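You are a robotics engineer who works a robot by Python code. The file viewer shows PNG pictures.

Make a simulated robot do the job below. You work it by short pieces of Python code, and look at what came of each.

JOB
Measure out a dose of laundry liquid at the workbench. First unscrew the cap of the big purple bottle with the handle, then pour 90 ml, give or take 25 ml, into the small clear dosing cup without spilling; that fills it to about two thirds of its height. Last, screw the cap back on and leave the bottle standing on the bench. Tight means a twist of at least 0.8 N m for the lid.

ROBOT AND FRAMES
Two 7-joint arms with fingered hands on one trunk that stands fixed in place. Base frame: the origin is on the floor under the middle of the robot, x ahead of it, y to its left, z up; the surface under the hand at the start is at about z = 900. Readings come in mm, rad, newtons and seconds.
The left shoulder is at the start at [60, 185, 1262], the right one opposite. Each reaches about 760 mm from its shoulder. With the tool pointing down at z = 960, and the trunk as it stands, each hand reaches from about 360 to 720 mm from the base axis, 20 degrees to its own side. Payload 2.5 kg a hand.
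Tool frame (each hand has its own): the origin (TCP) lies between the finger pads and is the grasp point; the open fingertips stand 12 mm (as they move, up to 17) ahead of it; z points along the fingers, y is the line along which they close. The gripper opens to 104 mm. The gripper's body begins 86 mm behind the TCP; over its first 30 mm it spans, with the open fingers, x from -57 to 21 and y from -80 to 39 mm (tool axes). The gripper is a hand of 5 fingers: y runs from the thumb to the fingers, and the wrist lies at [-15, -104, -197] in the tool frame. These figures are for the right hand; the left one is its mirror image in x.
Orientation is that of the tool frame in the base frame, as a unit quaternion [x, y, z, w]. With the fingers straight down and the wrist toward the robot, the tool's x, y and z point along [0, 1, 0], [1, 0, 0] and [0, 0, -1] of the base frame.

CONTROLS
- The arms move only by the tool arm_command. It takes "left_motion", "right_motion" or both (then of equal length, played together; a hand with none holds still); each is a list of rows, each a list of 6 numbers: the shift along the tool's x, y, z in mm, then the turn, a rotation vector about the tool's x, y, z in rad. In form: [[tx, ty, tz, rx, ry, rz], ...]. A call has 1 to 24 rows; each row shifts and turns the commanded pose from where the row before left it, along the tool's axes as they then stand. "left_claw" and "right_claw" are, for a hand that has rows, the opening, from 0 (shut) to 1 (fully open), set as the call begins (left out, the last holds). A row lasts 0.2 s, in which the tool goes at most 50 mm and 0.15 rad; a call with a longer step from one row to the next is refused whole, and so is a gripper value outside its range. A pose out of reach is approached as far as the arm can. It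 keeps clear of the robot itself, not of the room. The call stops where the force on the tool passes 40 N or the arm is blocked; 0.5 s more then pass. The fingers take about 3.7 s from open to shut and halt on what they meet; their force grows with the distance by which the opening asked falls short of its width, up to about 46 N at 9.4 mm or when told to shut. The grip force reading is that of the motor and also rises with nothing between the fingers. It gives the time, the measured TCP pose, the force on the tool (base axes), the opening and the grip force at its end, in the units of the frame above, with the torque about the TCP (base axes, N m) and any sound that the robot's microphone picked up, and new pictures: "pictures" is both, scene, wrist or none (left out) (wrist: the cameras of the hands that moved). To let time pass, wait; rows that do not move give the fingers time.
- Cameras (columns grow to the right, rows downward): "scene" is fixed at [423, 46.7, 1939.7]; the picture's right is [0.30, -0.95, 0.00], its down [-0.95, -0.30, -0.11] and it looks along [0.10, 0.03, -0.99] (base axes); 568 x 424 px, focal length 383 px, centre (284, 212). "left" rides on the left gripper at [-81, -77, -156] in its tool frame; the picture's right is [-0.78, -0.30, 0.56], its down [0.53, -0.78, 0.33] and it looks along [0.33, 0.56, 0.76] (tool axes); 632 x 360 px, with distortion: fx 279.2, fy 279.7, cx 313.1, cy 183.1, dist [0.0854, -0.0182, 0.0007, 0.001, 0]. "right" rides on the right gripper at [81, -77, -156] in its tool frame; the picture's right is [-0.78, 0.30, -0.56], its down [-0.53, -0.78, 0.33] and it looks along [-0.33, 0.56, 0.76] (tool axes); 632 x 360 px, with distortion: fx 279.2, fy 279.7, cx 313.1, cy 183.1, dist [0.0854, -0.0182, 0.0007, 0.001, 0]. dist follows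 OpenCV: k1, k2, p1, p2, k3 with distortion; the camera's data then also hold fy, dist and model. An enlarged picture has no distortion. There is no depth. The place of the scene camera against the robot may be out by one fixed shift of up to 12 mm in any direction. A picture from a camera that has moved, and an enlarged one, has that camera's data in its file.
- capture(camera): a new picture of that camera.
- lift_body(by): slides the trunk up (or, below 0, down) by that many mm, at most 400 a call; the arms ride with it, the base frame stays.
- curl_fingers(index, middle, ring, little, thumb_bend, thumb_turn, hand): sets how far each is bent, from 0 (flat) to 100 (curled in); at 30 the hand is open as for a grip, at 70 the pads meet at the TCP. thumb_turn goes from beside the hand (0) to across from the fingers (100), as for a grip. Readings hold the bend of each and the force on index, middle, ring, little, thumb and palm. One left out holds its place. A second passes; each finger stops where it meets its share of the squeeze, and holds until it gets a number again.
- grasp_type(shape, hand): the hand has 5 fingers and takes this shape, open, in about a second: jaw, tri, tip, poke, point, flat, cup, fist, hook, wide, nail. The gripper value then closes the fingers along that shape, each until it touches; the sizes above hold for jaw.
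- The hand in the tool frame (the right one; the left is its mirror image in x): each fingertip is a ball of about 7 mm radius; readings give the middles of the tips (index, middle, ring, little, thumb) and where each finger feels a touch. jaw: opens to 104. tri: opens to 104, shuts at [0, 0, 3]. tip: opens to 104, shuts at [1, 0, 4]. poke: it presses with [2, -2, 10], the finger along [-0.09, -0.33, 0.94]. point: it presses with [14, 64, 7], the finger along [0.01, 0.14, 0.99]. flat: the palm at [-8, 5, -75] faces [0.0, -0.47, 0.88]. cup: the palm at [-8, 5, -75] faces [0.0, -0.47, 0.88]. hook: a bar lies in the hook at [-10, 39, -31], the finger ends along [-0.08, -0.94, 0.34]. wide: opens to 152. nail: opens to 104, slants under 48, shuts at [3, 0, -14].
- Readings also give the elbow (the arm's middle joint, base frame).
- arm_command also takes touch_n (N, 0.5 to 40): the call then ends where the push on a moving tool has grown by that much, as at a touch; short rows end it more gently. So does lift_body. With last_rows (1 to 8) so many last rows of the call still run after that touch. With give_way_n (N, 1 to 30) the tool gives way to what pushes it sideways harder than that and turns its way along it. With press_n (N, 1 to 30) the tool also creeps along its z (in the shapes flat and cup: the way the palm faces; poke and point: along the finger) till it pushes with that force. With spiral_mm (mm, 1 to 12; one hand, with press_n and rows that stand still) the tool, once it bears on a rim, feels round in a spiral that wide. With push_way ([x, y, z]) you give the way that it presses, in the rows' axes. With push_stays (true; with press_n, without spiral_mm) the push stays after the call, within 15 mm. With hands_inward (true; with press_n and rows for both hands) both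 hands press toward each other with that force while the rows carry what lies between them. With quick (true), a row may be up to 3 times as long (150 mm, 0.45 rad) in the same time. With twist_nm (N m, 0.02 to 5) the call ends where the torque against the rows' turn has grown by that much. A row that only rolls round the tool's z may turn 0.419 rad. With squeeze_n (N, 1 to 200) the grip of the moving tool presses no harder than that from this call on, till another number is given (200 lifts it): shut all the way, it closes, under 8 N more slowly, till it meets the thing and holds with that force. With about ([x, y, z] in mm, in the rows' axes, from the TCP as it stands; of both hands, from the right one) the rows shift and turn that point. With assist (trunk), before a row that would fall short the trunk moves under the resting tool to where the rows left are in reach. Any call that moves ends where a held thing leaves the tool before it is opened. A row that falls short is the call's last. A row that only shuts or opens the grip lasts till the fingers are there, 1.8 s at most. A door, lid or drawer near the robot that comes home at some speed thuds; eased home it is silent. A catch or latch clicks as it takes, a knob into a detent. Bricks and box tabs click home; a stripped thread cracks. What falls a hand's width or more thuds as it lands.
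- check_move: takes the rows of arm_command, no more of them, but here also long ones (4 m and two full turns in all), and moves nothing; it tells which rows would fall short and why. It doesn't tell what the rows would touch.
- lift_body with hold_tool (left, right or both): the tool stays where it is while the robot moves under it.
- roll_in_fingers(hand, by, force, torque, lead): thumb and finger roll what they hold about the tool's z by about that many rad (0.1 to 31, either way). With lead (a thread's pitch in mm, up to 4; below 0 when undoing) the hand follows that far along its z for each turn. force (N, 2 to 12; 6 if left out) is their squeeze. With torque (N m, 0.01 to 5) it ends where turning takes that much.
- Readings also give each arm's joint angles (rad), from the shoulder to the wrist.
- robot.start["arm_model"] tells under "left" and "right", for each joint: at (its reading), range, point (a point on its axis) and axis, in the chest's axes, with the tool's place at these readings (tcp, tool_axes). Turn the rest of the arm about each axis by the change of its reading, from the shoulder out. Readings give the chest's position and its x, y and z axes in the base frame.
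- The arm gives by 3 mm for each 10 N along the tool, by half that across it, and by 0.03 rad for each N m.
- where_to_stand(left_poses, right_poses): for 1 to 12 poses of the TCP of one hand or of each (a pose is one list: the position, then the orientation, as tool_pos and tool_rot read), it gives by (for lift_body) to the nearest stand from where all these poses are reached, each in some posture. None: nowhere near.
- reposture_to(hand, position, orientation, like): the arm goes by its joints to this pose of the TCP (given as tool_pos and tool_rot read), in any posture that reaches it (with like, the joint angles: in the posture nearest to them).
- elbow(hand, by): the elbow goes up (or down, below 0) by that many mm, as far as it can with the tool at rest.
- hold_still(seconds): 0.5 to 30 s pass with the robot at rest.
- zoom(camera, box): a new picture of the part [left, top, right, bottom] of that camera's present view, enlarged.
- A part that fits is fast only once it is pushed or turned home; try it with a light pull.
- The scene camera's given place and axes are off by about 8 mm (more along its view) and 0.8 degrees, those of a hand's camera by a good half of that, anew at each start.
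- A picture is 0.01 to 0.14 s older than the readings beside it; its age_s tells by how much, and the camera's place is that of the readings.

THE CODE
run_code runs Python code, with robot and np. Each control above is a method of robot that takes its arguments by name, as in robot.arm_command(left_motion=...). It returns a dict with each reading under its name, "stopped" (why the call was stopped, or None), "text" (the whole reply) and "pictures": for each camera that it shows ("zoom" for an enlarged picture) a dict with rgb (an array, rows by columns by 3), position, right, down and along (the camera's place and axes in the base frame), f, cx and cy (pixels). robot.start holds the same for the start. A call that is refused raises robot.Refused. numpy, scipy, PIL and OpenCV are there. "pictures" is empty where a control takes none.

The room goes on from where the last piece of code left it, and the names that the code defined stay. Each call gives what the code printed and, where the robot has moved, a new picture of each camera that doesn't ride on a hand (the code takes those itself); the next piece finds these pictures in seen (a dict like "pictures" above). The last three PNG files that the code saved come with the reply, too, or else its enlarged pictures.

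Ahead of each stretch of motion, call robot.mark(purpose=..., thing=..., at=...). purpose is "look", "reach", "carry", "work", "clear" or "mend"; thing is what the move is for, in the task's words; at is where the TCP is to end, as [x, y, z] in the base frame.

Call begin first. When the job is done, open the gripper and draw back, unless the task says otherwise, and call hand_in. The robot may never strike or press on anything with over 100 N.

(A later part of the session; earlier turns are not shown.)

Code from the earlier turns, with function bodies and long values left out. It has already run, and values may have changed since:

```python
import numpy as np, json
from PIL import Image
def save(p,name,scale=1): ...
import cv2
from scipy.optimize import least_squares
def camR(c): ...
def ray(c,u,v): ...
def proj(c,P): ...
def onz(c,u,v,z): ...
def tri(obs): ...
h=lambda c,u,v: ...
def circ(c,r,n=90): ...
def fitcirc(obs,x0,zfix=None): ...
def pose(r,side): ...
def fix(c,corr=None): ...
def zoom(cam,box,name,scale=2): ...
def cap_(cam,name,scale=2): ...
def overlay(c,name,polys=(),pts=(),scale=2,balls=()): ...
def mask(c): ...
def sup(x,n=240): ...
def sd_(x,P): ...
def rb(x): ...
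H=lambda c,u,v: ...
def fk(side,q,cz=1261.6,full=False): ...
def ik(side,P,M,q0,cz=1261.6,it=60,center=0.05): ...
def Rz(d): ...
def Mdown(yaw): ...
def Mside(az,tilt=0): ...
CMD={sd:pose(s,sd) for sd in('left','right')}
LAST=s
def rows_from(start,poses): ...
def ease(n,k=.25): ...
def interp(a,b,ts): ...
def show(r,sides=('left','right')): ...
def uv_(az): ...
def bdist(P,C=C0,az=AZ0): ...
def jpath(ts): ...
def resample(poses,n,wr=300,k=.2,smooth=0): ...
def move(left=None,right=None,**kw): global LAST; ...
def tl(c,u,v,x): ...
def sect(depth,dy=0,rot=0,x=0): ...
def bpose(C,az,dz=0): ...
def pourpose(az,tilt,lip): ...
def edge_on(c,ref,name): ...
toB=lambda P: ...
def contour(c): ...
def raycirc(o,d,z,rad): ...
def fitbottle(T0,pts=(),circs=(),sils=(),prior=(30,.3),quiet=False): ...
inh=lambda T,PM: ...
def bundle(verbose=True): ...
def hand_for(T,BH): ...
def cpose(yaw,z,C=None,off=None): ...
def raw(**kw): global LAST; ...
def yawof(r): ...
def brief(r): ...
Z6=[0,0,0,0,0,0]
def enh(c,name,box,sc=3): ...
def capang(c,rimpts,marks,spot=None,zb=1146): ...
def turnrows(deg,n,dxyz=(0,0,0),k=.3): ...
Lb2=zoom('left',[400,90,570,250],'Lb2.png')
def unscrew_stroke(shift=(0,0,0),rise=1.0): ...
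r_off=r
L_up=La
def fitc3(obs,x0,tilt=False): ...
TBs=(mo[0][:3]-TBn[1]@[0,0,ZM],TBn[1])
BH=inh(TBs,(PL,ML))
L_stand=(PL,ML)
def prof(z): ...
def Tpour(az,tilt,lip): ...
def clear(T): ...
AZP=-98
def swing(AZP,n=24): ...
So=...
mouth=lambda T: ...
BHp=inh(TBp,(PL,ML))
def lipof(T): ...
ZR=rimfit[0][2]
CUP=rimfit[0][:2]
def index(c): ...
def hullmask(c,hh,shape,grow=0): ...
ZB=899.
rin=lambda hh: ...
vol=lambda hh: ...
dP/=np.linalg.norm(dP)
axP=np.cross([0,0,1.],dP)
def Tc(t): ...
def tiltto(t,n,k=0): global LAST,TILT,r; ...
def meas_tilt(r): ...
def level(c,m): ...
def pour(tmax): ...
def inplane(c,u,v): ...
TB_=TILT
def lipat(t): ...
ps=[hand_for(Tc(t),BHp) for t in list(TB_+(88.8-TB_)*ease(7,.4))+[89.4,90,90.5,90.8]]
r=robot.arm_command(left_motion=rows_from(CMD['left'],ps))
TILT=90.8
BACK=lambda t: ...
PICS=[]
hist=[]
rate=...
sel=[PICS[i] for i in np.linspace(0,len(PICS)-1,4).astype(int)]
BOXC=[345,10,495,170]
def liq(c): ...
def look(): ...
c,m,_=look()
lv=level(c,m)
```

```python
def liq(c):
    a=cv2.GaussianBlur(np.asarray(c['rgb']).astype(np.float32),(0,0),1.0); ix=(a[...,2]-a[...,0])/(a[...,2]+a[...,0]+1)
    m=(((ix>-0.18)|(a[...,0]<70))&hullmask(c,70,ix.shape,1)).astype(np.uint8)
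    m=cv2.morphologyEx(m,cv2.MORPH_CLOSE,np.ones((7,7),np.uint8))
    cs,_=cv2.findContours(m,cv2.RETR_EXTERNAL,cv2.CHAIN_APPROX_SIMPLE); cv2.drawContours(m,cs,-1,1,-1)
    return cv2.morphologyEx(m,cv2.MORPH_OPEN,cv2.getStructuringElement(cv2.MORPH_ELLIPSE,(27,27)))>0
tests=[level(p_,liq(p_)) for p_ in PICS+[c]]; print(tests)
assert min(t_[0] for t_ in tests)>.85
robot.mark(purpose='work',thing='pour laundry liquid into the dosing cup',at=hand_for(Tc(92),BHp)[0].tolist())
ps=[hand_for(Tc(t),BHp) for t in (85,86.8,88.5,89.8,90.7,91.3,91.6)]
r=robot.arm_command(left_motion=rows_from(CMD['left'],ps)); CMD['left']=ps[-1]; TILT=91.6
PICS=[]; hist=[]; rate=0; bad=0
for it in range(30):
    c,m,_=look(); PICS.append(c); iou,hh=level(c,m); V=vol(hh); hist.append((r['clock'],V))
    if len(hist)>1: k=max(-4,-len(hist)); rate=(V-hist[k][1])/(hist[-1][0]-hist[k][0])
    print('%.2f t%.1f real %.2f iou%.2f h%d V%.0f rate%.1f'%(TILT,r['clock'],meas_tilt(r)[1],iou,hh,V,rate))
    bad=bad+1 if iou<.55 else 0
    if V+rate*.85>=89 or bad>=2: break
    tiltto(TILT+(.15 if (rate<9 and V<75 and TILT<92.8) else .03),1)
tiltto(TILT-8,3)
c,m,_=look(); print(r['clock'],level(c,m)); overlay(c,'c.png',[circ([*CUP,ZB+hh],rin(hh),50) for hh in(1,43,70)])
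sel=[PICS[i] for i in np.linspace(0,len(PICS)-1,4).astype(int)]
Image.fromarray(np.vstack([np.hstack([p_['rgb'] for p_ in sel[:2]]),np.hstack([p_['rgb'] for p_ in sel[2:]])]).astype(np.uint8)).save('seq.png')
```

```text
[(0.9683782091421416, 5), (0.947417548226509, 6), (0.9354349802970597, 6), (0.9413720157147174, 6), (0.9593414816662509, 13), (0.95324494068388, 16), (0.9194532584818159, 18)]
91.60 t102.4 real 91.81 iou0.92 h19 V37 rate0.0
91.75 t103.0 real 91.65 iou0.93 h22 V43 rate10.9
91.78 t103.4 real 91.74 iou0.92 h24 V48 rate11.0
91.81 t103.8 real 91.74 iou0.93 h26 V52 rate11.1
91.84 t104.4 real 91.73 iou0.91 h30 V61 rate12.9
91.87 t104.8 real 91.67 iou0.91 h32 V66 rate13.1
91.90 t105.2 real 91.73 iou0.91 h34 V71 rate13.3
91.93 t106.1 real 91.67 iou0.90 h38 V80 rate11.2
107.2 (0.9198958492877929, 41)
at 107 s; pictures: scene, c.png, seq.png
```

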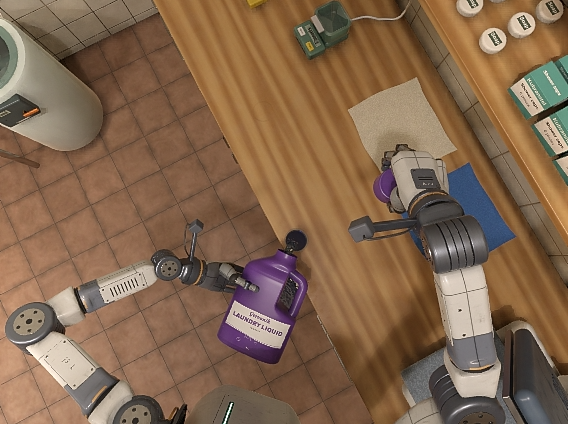

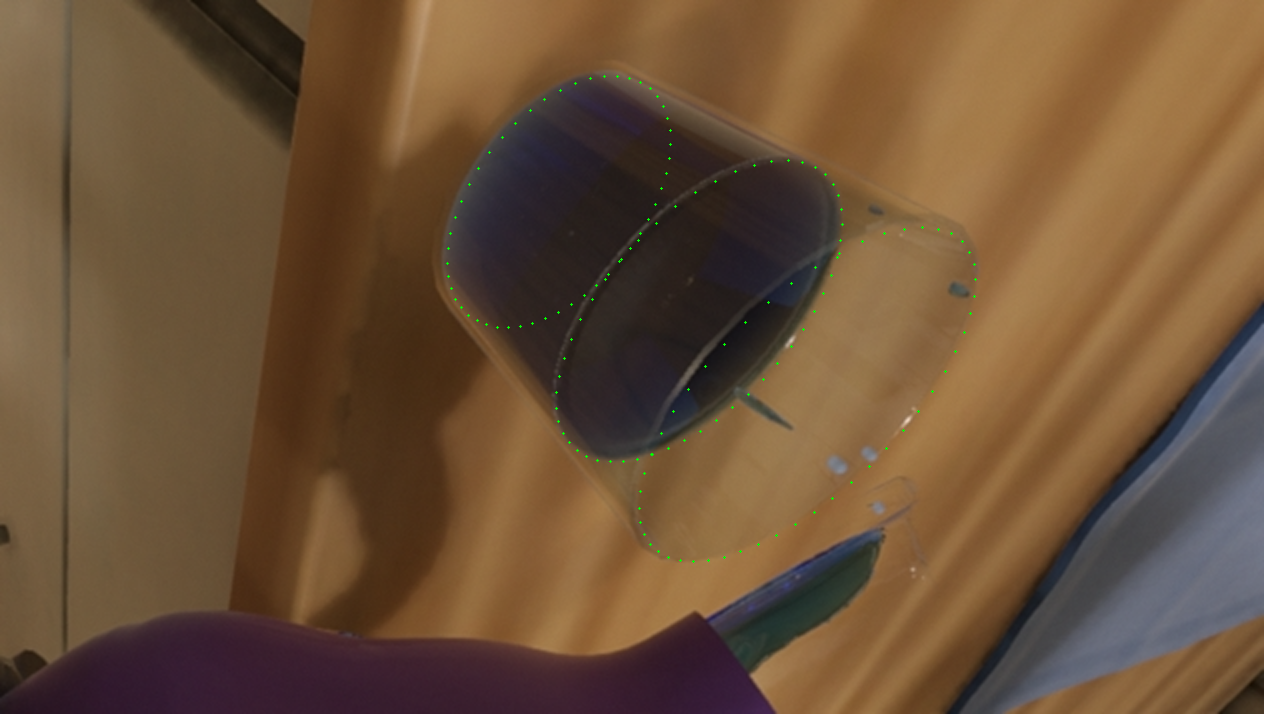

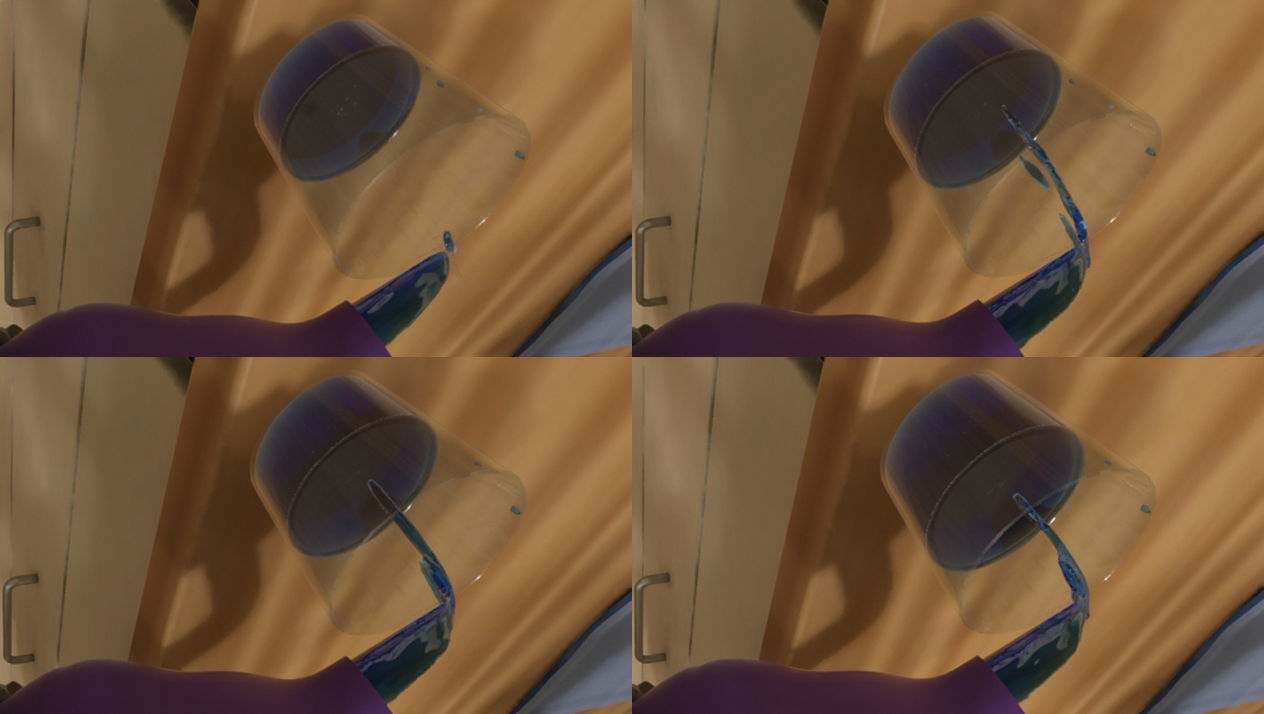

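```python
c,m,_=look(); save(c,'c.png',2); cF=c; Sq=zoom('scene',[262,205,332,266],'Sq.png')
PL,ML=pose(r,'left'); Tnow=(PL+ML@BH[0],ML@BH[1])
def back_path(n=24):
    d=uv_(AZP)[1]
    keys=[Tnow,Tpour(AZP,72,np.r_[CUP,1030]-d*32),Tpour(AZP,58,np.r_[CUP,1104]-d*10),Tpour(-98,42,[495,15,1184]),Tpour(-98,25,[560,15,1247]),Tpour(-95,10,[612,12,1257]),(np.array([578,-3,978.]),Rz(-86)),(TBs[0]+[1,0,30],Rz(-3)@TBs[1]),(TBs[0]+[0,0,9],TBs[1])]
    return resample([hand_for(T,BH) for T in keys],n,wr=200,k=.25,smooth=2)
path=back_path(); print([clear((P_+M_@BH[0],M_@BH[1])) for P_,M_ in path]); print(np.round([np.linalg.norm(x[3:]) for x in rows_from((PL,ML),path)],3))
print(robot.check_move(left_motion=rows_from((PL,ML),path))['text']); print(L_stand)
```

```text
[(30, 71, 276), (38, 77, 267), (47, 85, 255), (55, 93, 239), (66, 100, 219), (78, 102, 197), (83, 97, 174), (81, 89, 151), (72, 85, 129), (57, 86, 108), (35, 92, 90), (30, 99, 74), (35, 104, 61), (41, 105, 53), (49, 104, 48), (47, 100, 46), (38, 91, 47), (36, 79, 54), (38, 64, 65), (38, 50, 77), (35, 37, 90), (33, 25, 101), (31, 16, 110), (30, 8, 118)]
[0.04  0.053 0.069 0.08  0.088 0.09  0.088 0.085 0.083 0.082 0.08  0.08  0.082 0.085 0.088 0.093 0.1   0.102 0.1   0.094 0.079 0.056 0.034 0.021]
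every row is in reach
left fingertips at the last pose, as now bent (base frame): [[606.0, 23.0, 1070.0], [608.0, 22.0, 1052.0], [607.0, 25.0, 1036.0], [603.0, 38.0, 1019.0], [520.0, -15.0, 1062.0]]
(array([ 562.4,    7.7, 1052.5]), array([[ 0.027,  0.915,  0.403],
       [-0.067,  0.404, -0.912],
       [-0.997, -0.002,  0.072]]))
at 109 s; pictures: scene, c.png, Sq.png
```

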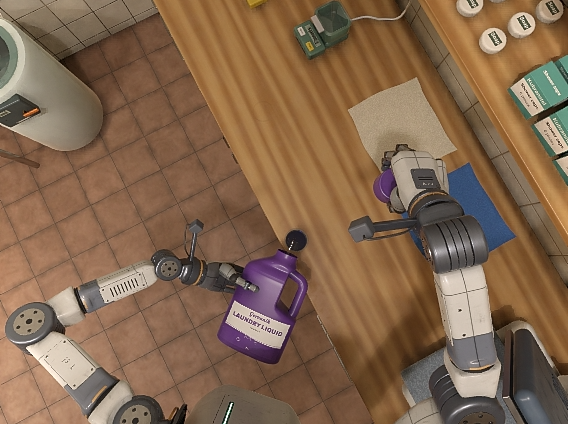

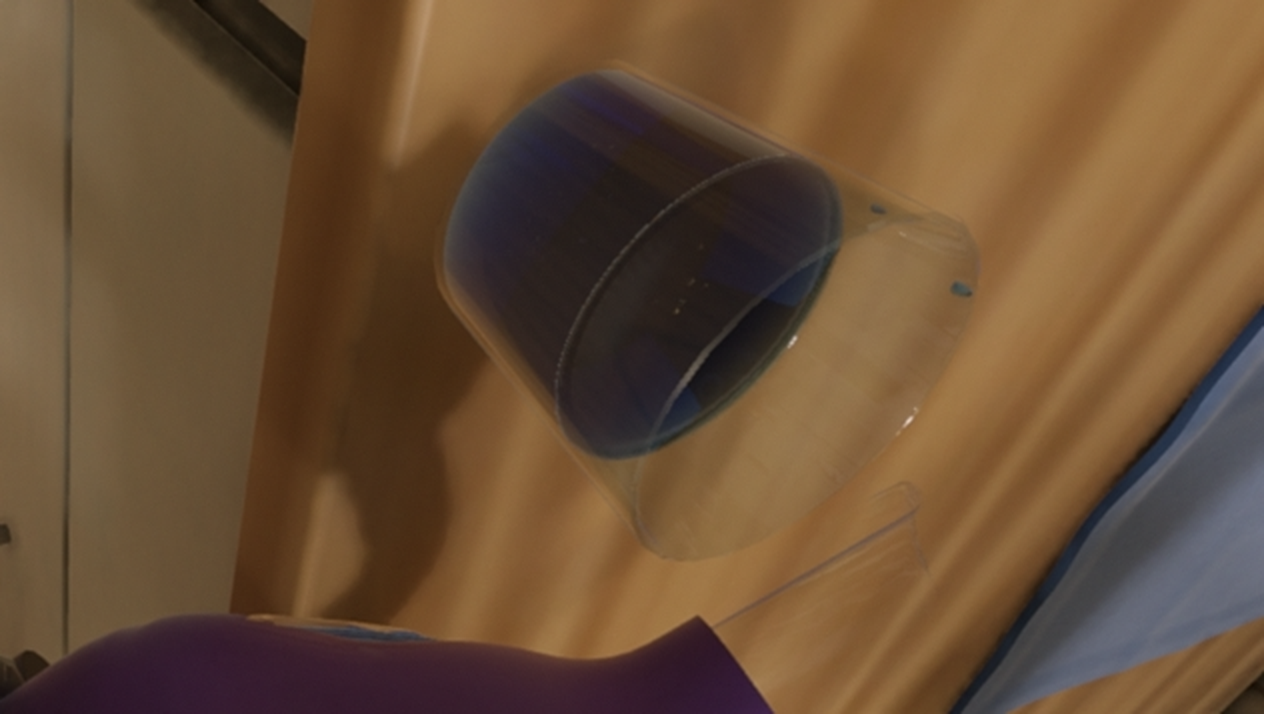

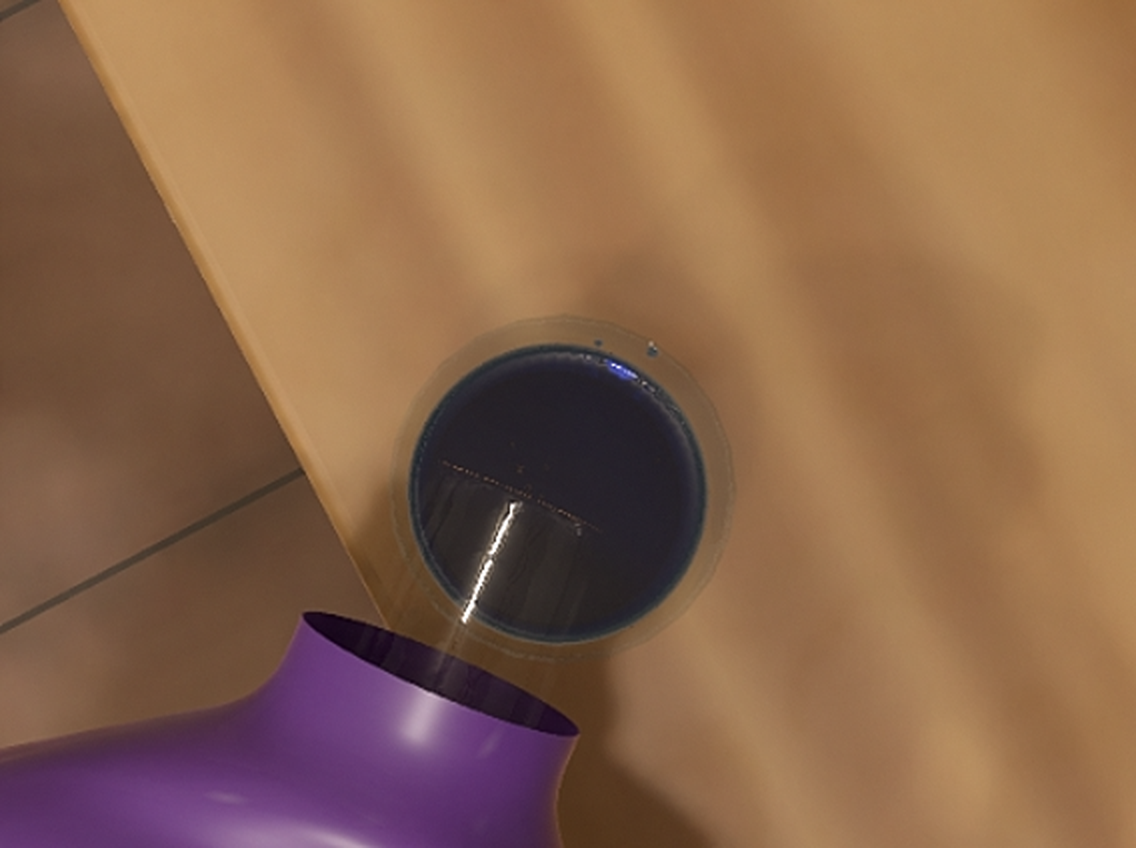

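```python
lvl=fitc3([(cF,[(785,153),(843,220),(800,335),(720,413),(610,458),(556,390),(590,295),(680,198)])],[*CUP,942,28.4]); 
f=least_squares(lambda x:[raycirc(o-np.r_[x[:2],ZB+x[2]],d_,0,rin(x[2])) for o,d_ in [ray(fix(cF),u/2,v/2) for u,v in[(785,153),(843,220),(800,335),(720,413),(610,458),(556,390),(590,295),(680,198)]]+[ray(fix(Sq),u/2,v/2) for u,v in[(558,343),(409,493),(707,493),(558,643)]]],[*CUP,43]); print(f.x,vol(f.x[2]))
CMD['left']=(PL,ML)
robot.mark(purpose='carry',thing='big purple bottle',at=L_stand[0].tolist())
r=move(left=path); show(r,['left'])
if not r['stopped'] and r['left_force'][2]<-6:
    P_,M_=CMD['left']
    r=move(left=[(P_-[0,0,d],M_) for d in(2.5,5,7,9,10.5,12,13.5,15,16.5)],touch_n=11); show(r,['left'])
La=zoom('left',[400,60,632,250],'La.png'); edge_on(La,L_up,'La.png'); So2=zoom('scene',[300,165,370,220],'So2.png'); Ra=zoom('right',[120,170,290,310],'Ra.png')
```

```text
[456.067  16.938  42.291] 90.93668709526501
left off by [-1.6 -0.2  2.1] [-0.001  0.009 -0.003]
clock 114.9 stopped None {}
left [ 560.8    7.5 1063.6] x [ 0.018 -0.068 -0.998] y [ 0.916  0.401 -0.01 ] z [ 0.401 -0.913  0.069]
    {'force': [0.3, 0.8, -10.1], 'moment': [0.35, 0.15, 0.03], 'finger_gap': 78.6, 'grasp_force': 45.7, 'shape': 'jaw', 'bend': [40.0, 39.0, 40.0, 38.0, 42.0, 100.0], 'finger forces': [22.3, 11.1, 5.5, 11.5, 48.4, 0.0], 'fingertips': [[-5.1, 45.4, 4.4], [11.3, 47.1, 3.4], [28.4, 46.0, -0.2], [43.5, 48.9, -14.7], [1.1, -49.3, 3.2]], 'touch': [[-5.4, 41.9, 4.1], [12.4, 42.9, 3.9], [26.9, 42.2, -0.1], [45.4, 36.7, -28.5], [2.0, -45.6, 2.3]], 'joint angles': [0.38, 0.44, -0.68, 1.6, 2.28, 0.12, -0.09], 'elbow': [168.6, 288.5, 1039.7], "joints allow a turn about the tool's z of": [0.35, -0.52]}
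clock 117.2 stopped stopped in row 9 (left hand): the force on the tool changed by as much as was asked; the commanded pose now lies on the row's line, as far along as the tool got {}
left [ 563.     5.7 1053.7] x [ 0.017 -0.07  -0.997] y [ 0.916  0.401 -0.013] z [ 0.401 -0.913  0.071]
    {'force': [0.3, -0.2, -1.6], 'moment': [0.26, 0.18, -0.05], 'finger_gap': 80.5, 'grasp_force': 45.9, 'shape': 'jaw', 'bend': [40.0, 39.0, 40.0, 39.0, 43.0, 99.0], 'finger forces': [22.0, 11.4, 6.0, 6.2, 45.1, 0.0], 'fingertips': [[-5.5, 45.3, 4.3], [11.3, 47.1, 3.4], [28.4, 46.0, -0.2], [44.1, 48.8, -13.6], [1.1, -49.3, 3.2]], 'touch': [[-6.5, 42.2, 4.6], [11.1, 43.5, 4.1], [27.7, 41.8, -0.5], [44.5, 36.3, -29.7], [1.1, -44.6, 2.2]], 'joint angles': [0.35, 0.39, -0.63, 1.56, 2.22, 0.06, -0.09], 'elbow': [162.1, 275.7, 1029.0], "joints allow a turn about the tool's z of": [0.35, -0.52]}
at 117 s; pictures: scene, La.png, So2.png, Ra.png
```

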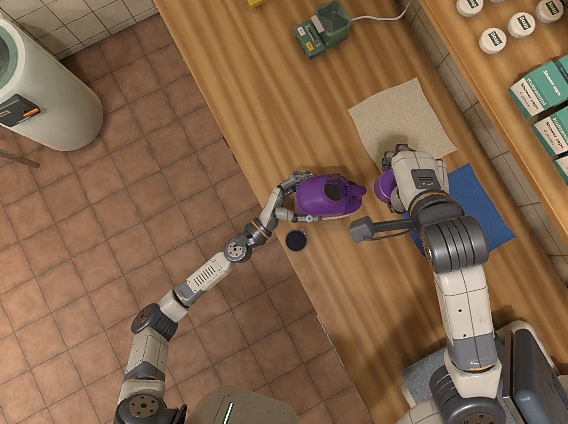

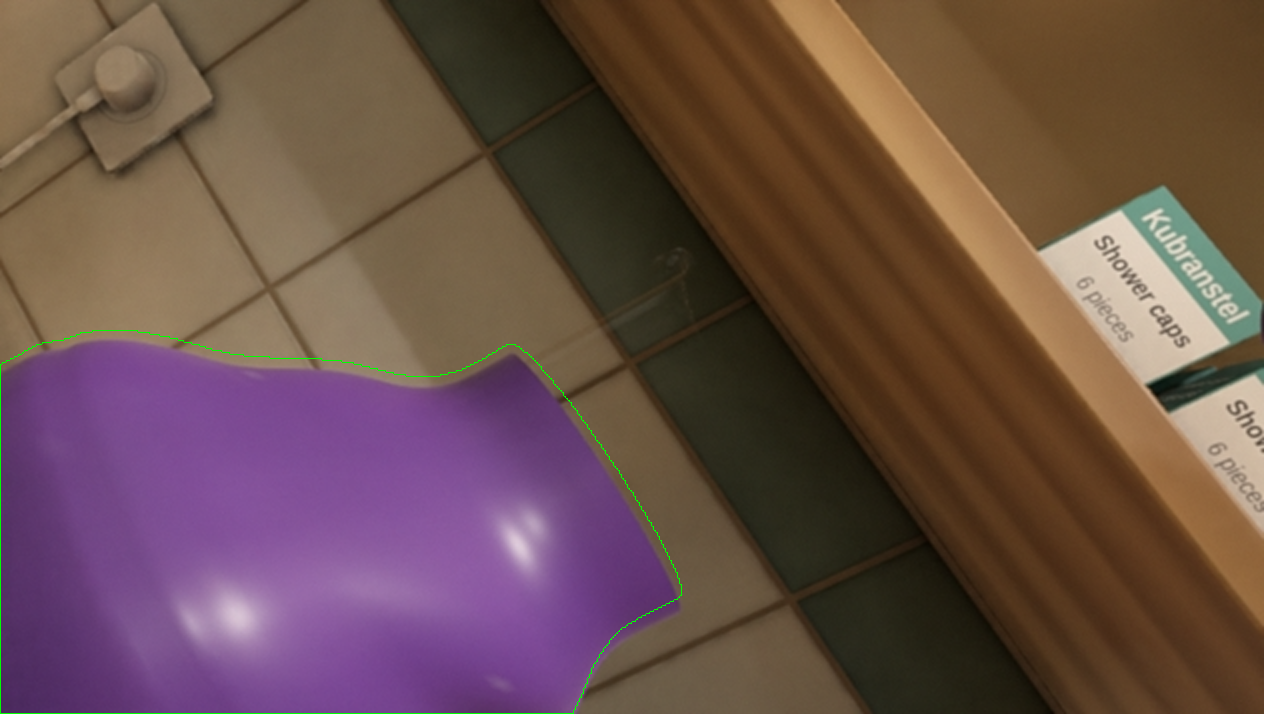

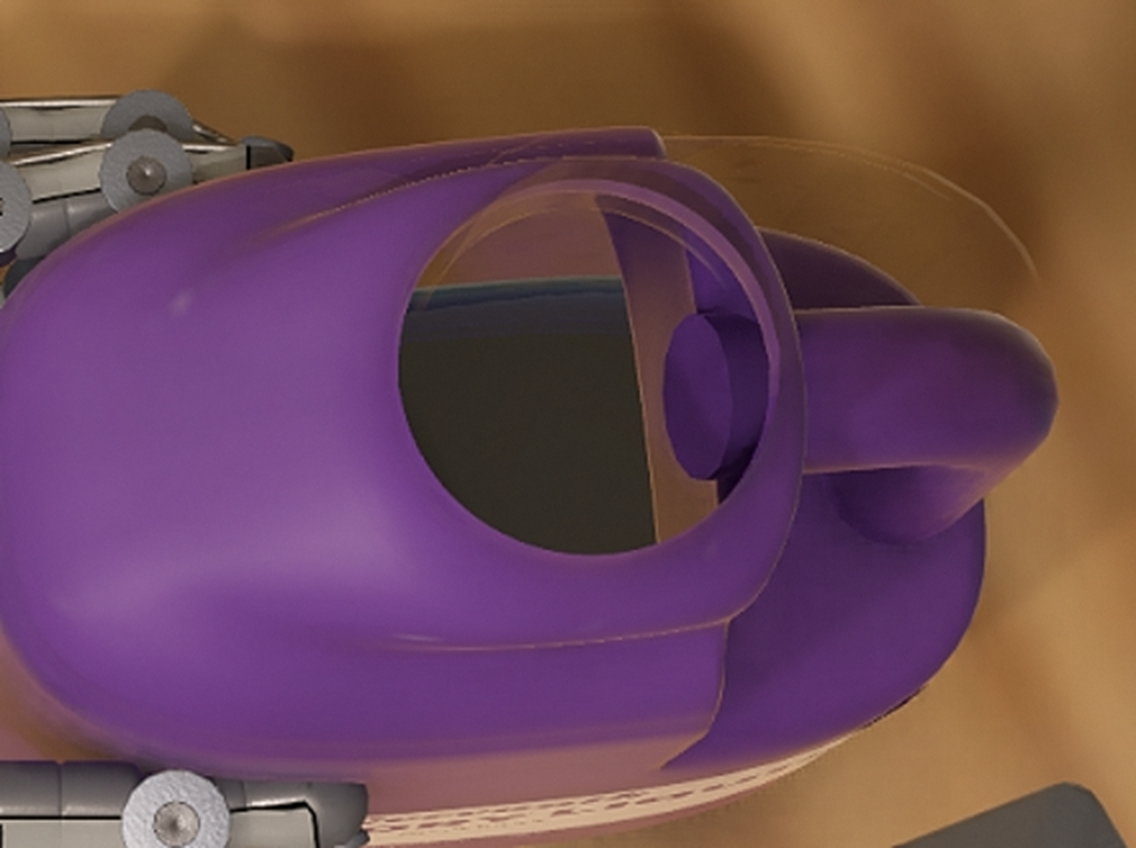

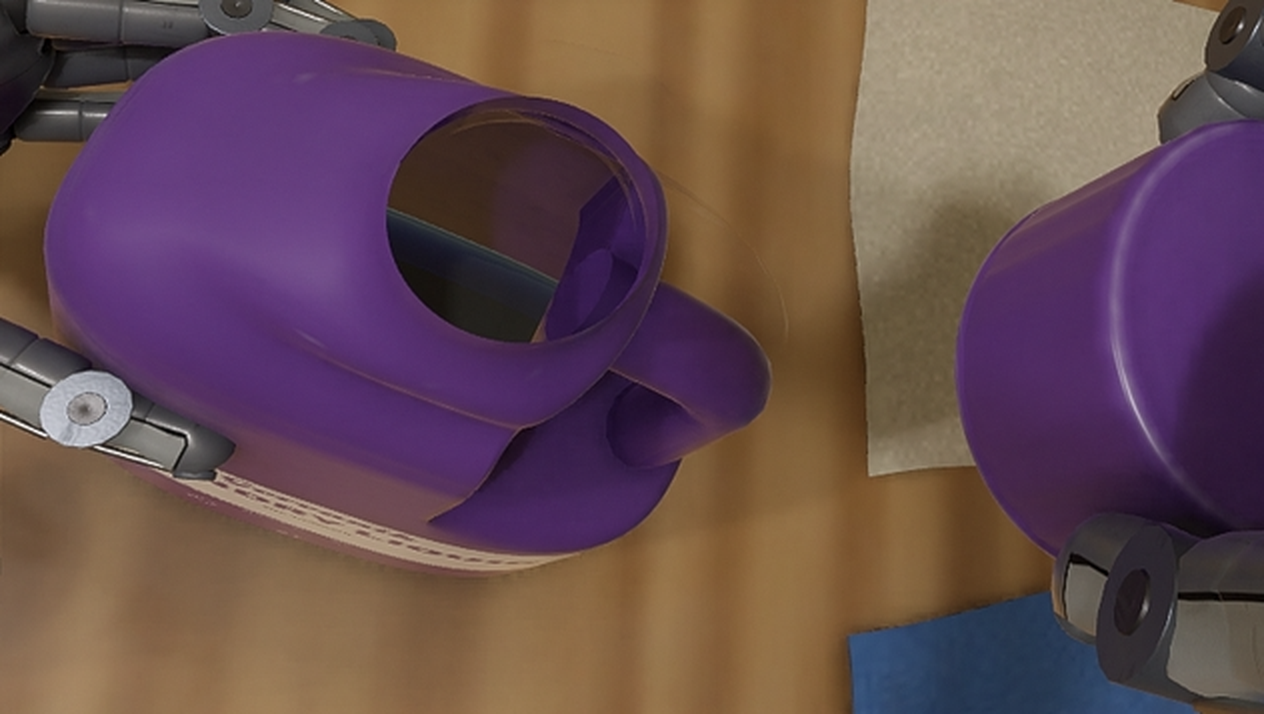

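```python
mo2=fitc3([(Ra,[(386,215),(420,135),(500,97),(420,293),(530,344),(620,305)]),(La,[(514,353),(681,608)]),(So2,[(397,365),(590,555),(450,498),(720,508)])],[576,-27,1152,26]); print(mo2)
m1=onz(fix(So),383/2,343/2,1152.5); m2=onz(fix(So2),397/2,365/2,1152.5); print(m2-m1)
Poff,Moff=pose(r_off,'right'); sh=np.r_[(m2-m1)[:2],0]
tgt=(np.r_[(Poff+sh)[:2],1221.],Moff)
robot.mark(purpose='carry',thing='cap of the purple bottle',at=(Poff+sh).tolist())
a=CMD['right']=pose(r,'right')
way=[a]+[(np.r_[(a[0]+(tgt[0]-a[0])*t)[:2],z],Mdown(17+16*w)) for t,z,w in((.5,1280,.35),(.88,1250,.8))]+[tgt]
r=move(right=resample(way,9,wr=200,k=.4,smooth=1)); brief(r)
La=zoom('left',[400,60,632,250],'La.png'); Ra=zoom('right',[200,150,380,320],'Ra.png')
```

```text
(array([ 576.325,  -27.625, 1152.582,   26.129]), array([-0.1, -0.3, -0. ,  0.8, -0.2,  0.3, -0.6,  0.7,  0. ,  0.2, -0.1, -0.2]))
[-2.346 -2.713  0.   ]
right off by [ 0.246 -1.787 -2.1  ] [ 0.001 -0.003  0.002]
t 119.5 None []
 R [574.4, -27.6, 1218.9] yaw 33.1 F [-0.8, 0.1, 0.3] M [0.01, 0.0, 0.02] gap 46.0 [11.2, 11.4, 0.0, 0.1, 21.0, 0.0] [[9.8, 30.8, 3.2], [-8.2, 33.3, 4.7], [-0.5, -32.1, 3.5]]
 L [560.3, 5.1, 1054.0] F [-0.1, -0.5, -0.5] M [0.2, 0.29, 0.01] gap 78.2 [23.8, 12.3, 5.5, 4.3, 45.8, 0.1]
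at 120 s; pictures: scene, La.png, Ra.png
```

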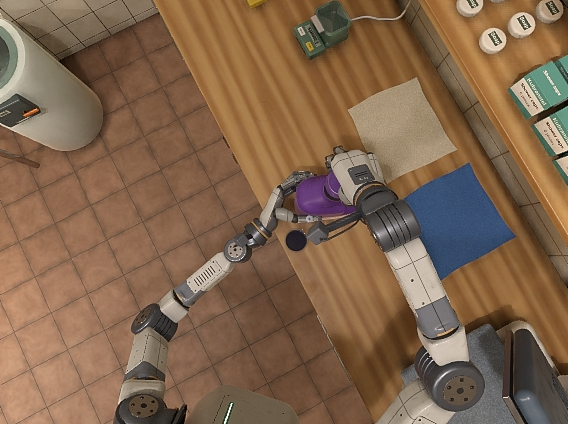

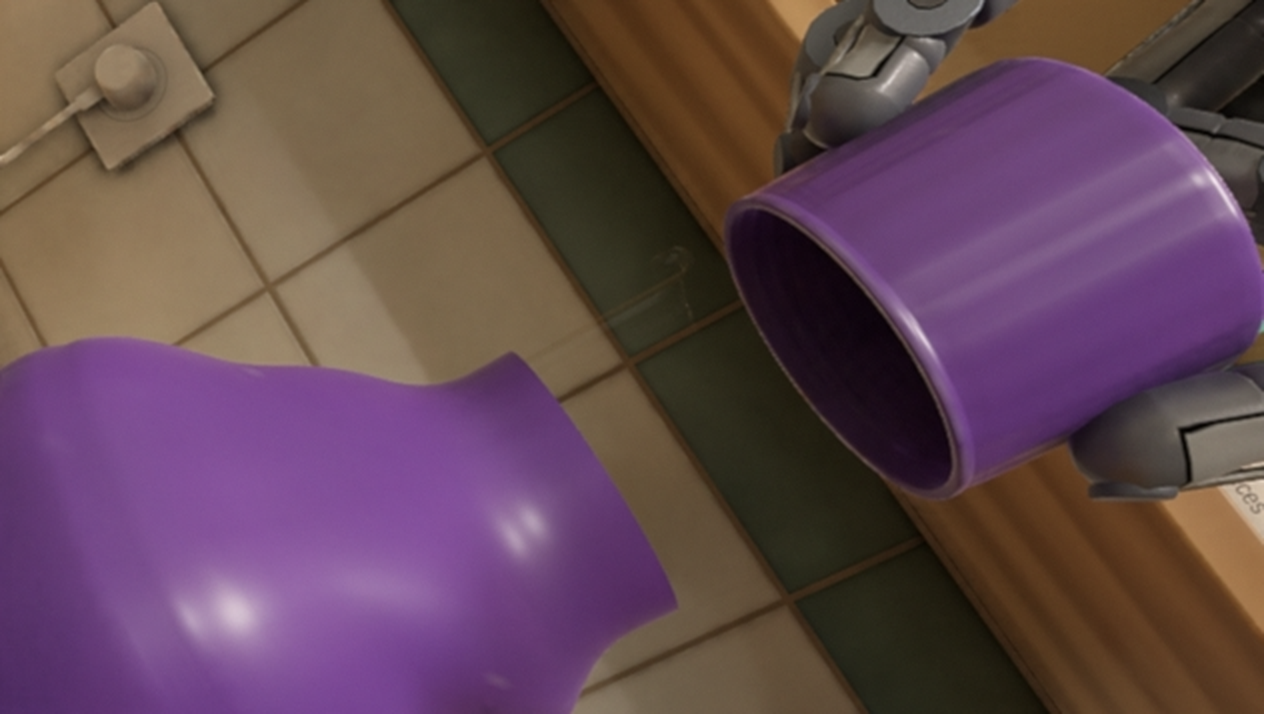

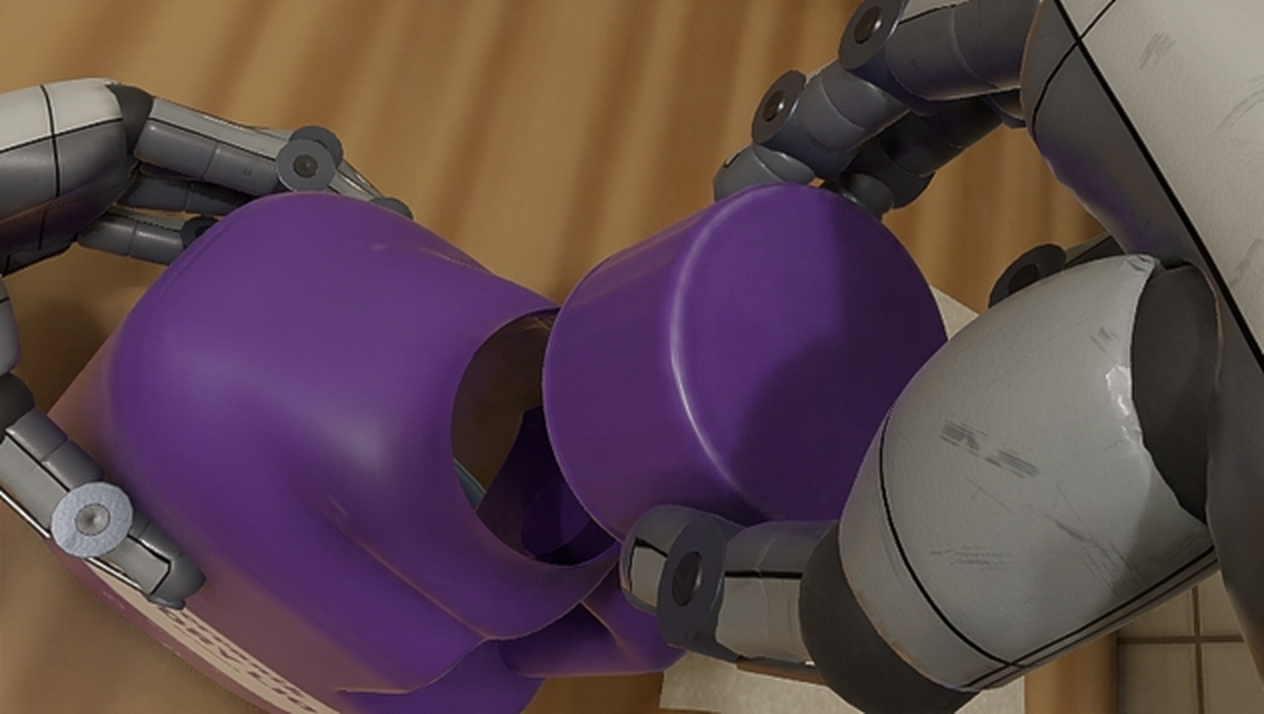

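```python
print(fitc3([(Ra,[(451,435),(464,367),(502,325),(472,507),(522,553),(570,565)]),(La,[(513,351),(678,608),(585,435)])],[576,-27,1152,26])[0])
print(fitc3([(Ra,[(542,385),(563,300),(558,475),(598,528)]),(La,[(723,238),(752,195),(807,218),(910,308),(972,440),(940,500),(858,458),(768,352)])],[577,-25,1195,29.3],True)[0])
P_,M_=CMD['right']=pose(r,'right')
zs=np.cumsum([4,4,3,3,4,5,5,5,4,3,2,2,2,2,2])
r=raw(right_motion=rows_from((P_,M_),[(P_+np.r_[np.array([-1.,.6])*min(1,z/8),-z],M_) for z in zs]),touch_n=4); brief(r)
La=zoom('left',[400,90,570,250],'La.png'); edge_on(La,Lb2,'La.png'); Ra=zoom('right',[250,170,380,300],'Ra.png')
```

```text
[ 575.46   -28.731 1152.547   26.248]
[ 576.531  -28.905 1195.436   29.359    0.018    0.03 ]
t 123.2 stopped in row 15 (right hand): the force on the tool changed by as much as was asked; the commanded pose now lies on the row's line, as far along as the tool got []
 R [573.9, -25.8, 1173.9] yaw 32.9 F [-0.5, 0.1, 1.3] M [-0.02, 0.04, -0.01] gap 45.5 [11.1, 11.5, 0.0, 0.0, 21.5, 0.1] [[9.8, 30.8, 3.2], [-8.2, 33.3, 4.7], [-0.1, -33.2, 3.7]]
 L [560.4, 5.3, 1054.2] F [0.2, -0.8, -0.9] M [0.12, 0.17, -0.04] gap 79.6 [23.1, 12.5, 5.6, 4.1, 45.5, 0.1]
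at 123 s; pictures: scene, La.png, Ra.png
```

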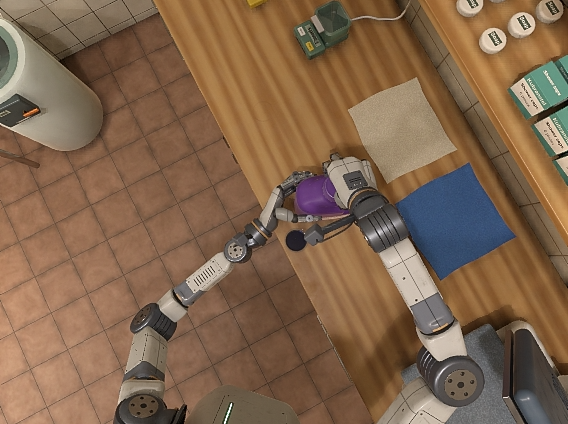

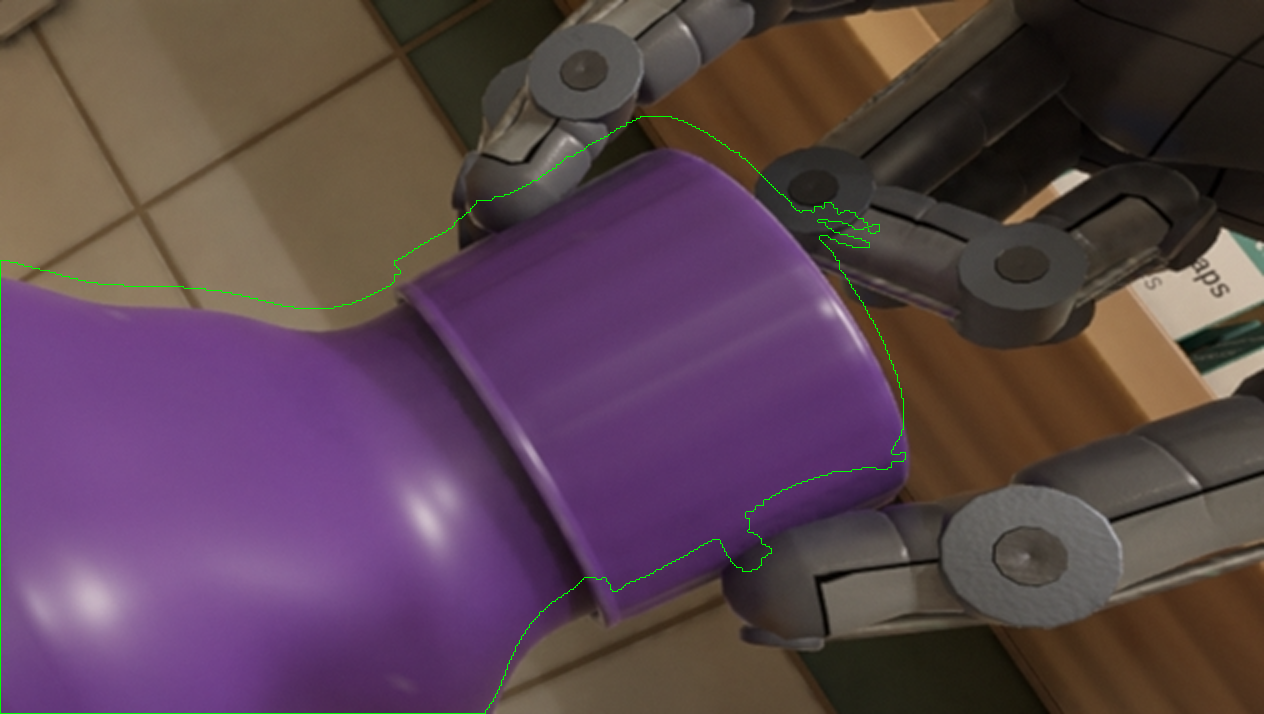

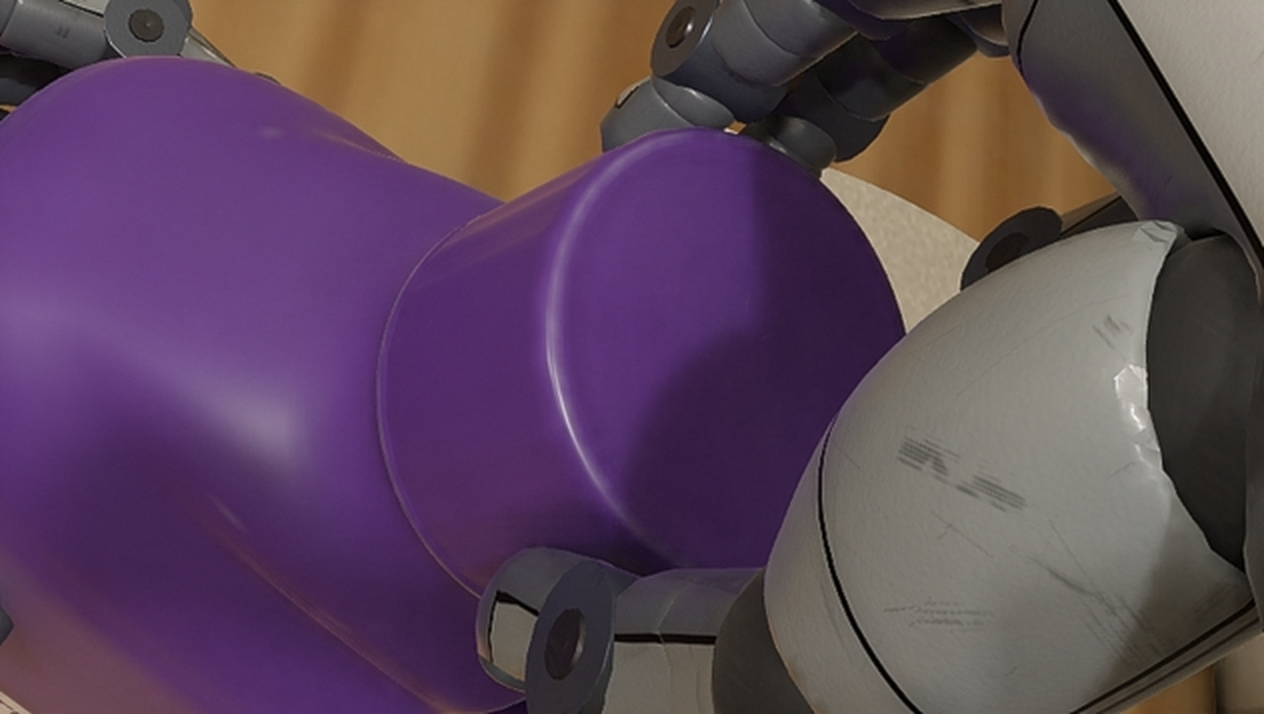

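```python
L_seat=La
robot.mark(purpose='work',thing='screw the cap back on the purple bottle',at=(CMD['right'][0]-[0,0,4]).tolist())
rw=turnrows(-89,13,(0,0,-1.5),k=.15); rw[0][2]+=.7; rw[1][2]+=.5
r=raw(right_motion=rw,twist_nm=.6); brief(r)
La=zoom('left',[400,90,570,250],'La.png'); edge_on(La,L_seat,'La.png')
```

```text
t 126.4 None []
 R [573.9, -27.4, 1173.3] yaw -56.2 F [4.2, -0.1, 2.4] M [0.02, -0.02, 0.08] gap 45.9 [11.9, 11.1, 0.0, 0.0, 19.6, 0.0] [[9.8, 30.8, 3.2], [-8.7, 33.7, 3.9], [1.0, -32.6, 2.7]]
 L [559.5, 5.2, 1055.1] F [-2.9, 0.7, -1.9] M [0.14, -0.04, -0.2] gap 80.6 [21.6, 11.8, 5.6, 2.8, 45.1, 0.1]
at 126 s; pictures: scene, La.png
```

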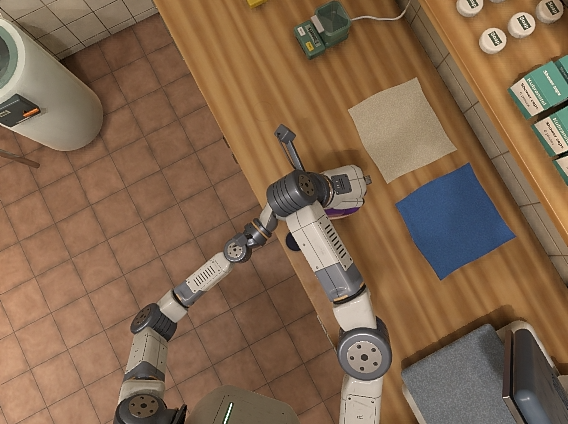

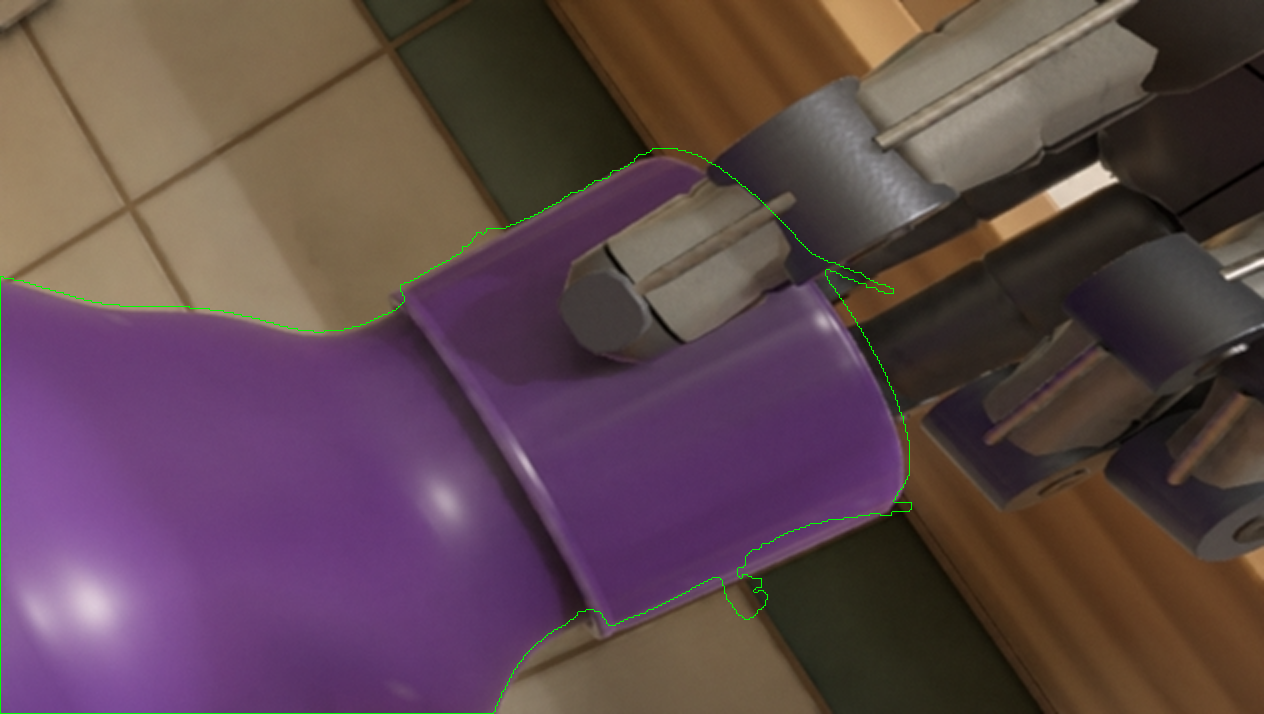

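```python
def regrip(shift=(0,0,0)):
    r=raw(right_motion=[Z6]+turnrows(33-yawof(LAST),14 if np.any(shift) else 8,shift,k=.2),right_claw=.69); brief(r); return r
r=regrip((.7,0,0))
r=raw(right_motion=[Z6]+turnrows(-89,13,(0,0,-1.2),k=.15),right_claw=0.0,squeeze_n=22,twist_nm=.5); brief(r)
La=zoom('left',[400,90,570,250],'La.png'); edge_on(La,L_seat,'La.png')
if not r['stopped'] and abs(r['right_moment'][2])<.25 and np.linalg.norm(r['right_force'])<9:
    r=regrip()
    r=raw(right_motion=[Z6]+turnrows(-89,18,(0,0,-1.2),k=.12),right_claw=0.0,squeeze_n=38,twist_nm=.8); brief(r)
    La2=zoom('left',[400,90,570,250],'La2.png'); edge_on(La2,L_seat,'La2.png'); Ra=zoom('right',[250,170,380,300],'Ra.png')
```

```text
t 131.3 None []
 R [573.9, -26.6, 1170.5] yaw 33.2 F [-0.6, -0.3, 0.0] M [0.01, 0.01, 0.01] gap 71.3 [0.0, 0.0, 0.0, 0.0, 0.0, 0.1] [[7.5, 43.2, 4.8], [-9.0, 43.3, 4.4], [0.1, -43.9, 2.8]]
 L [561.6, 6.4, 1053.2] F [0.5, 0.2, -3.7] M [0.28, -0.01, -0.05] gap 78.2 [21.3, 11.4, 5.4, 9.4, 46.0, 0.0]
t 135.7 None []
 R [575.2, -26.1, 1171.6] yaw -56.2 F [3.0, -0.7, 0.2] M [-0.02, -0.06, 0.11] gap 45.5 [11.0, 12.3, 0.1, 0.0, 21.0, 0.0] [[8.0, 29.9, 3.7], [-9.4, 33.1, 3.8], [0.8, -32.5, 3.4]]
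 L [560.3, 6.2, 1055.0] F [-3.8, 0.7, -3.1] M [0.19, -0.14, -0.16] gap 80.6 [20.3, 11.0, 5.3, 9.0, 48.1, 0.1]
t 138.6 None []
 R [574.0, -25.6, 1169.5] yaw 33.4 F [0.4, 0.2, -0.7] M [-0.01, 0.0, 0.03] gap 72.7 [0.0, 0.0, 0.1, 0.0, 0.0, 0.0] [[7.7, 42.5, 4.6], [-9.3, 42.7, 3.5], [-0.1, -44.3, 3.4]]
 L [562.0, 4.5, 1055.5] F [0.1, 0.2, -2.5] M [0.08, 0.06, -0.06] gap 80.6 [23.0, 12.9, 5.6, 4.5, 46.3, 0.0]
t 144.7 stopped in row 19 (right hand): the torque grew by the amount asked; the commanded pose is now the measured one []
 R [575.5, -26.3, 1168.5] yaw -52.8 F [1.0, -2.2, 0.4] M [0.06, -0.02, 0.7] gap 38.1 [20.0, 19.1, 0.1, 0.0, 34.1, 0.0] [[8.9, 29.4, 3.7], [-9.3, 32.2, 4.0], [-3.7, -33.4, 2.5]]
 L [560.1, 6.1, 1055.6] F [0.3, 2.2, -6.0] M [0.03, 0.04, -0.72] gap 80.6 [23.7, 12.8, 5.8, 3.8, 46.4, 0.0]
at 145 s; pictures: scene, La.png, La2.png, Ra.png
```

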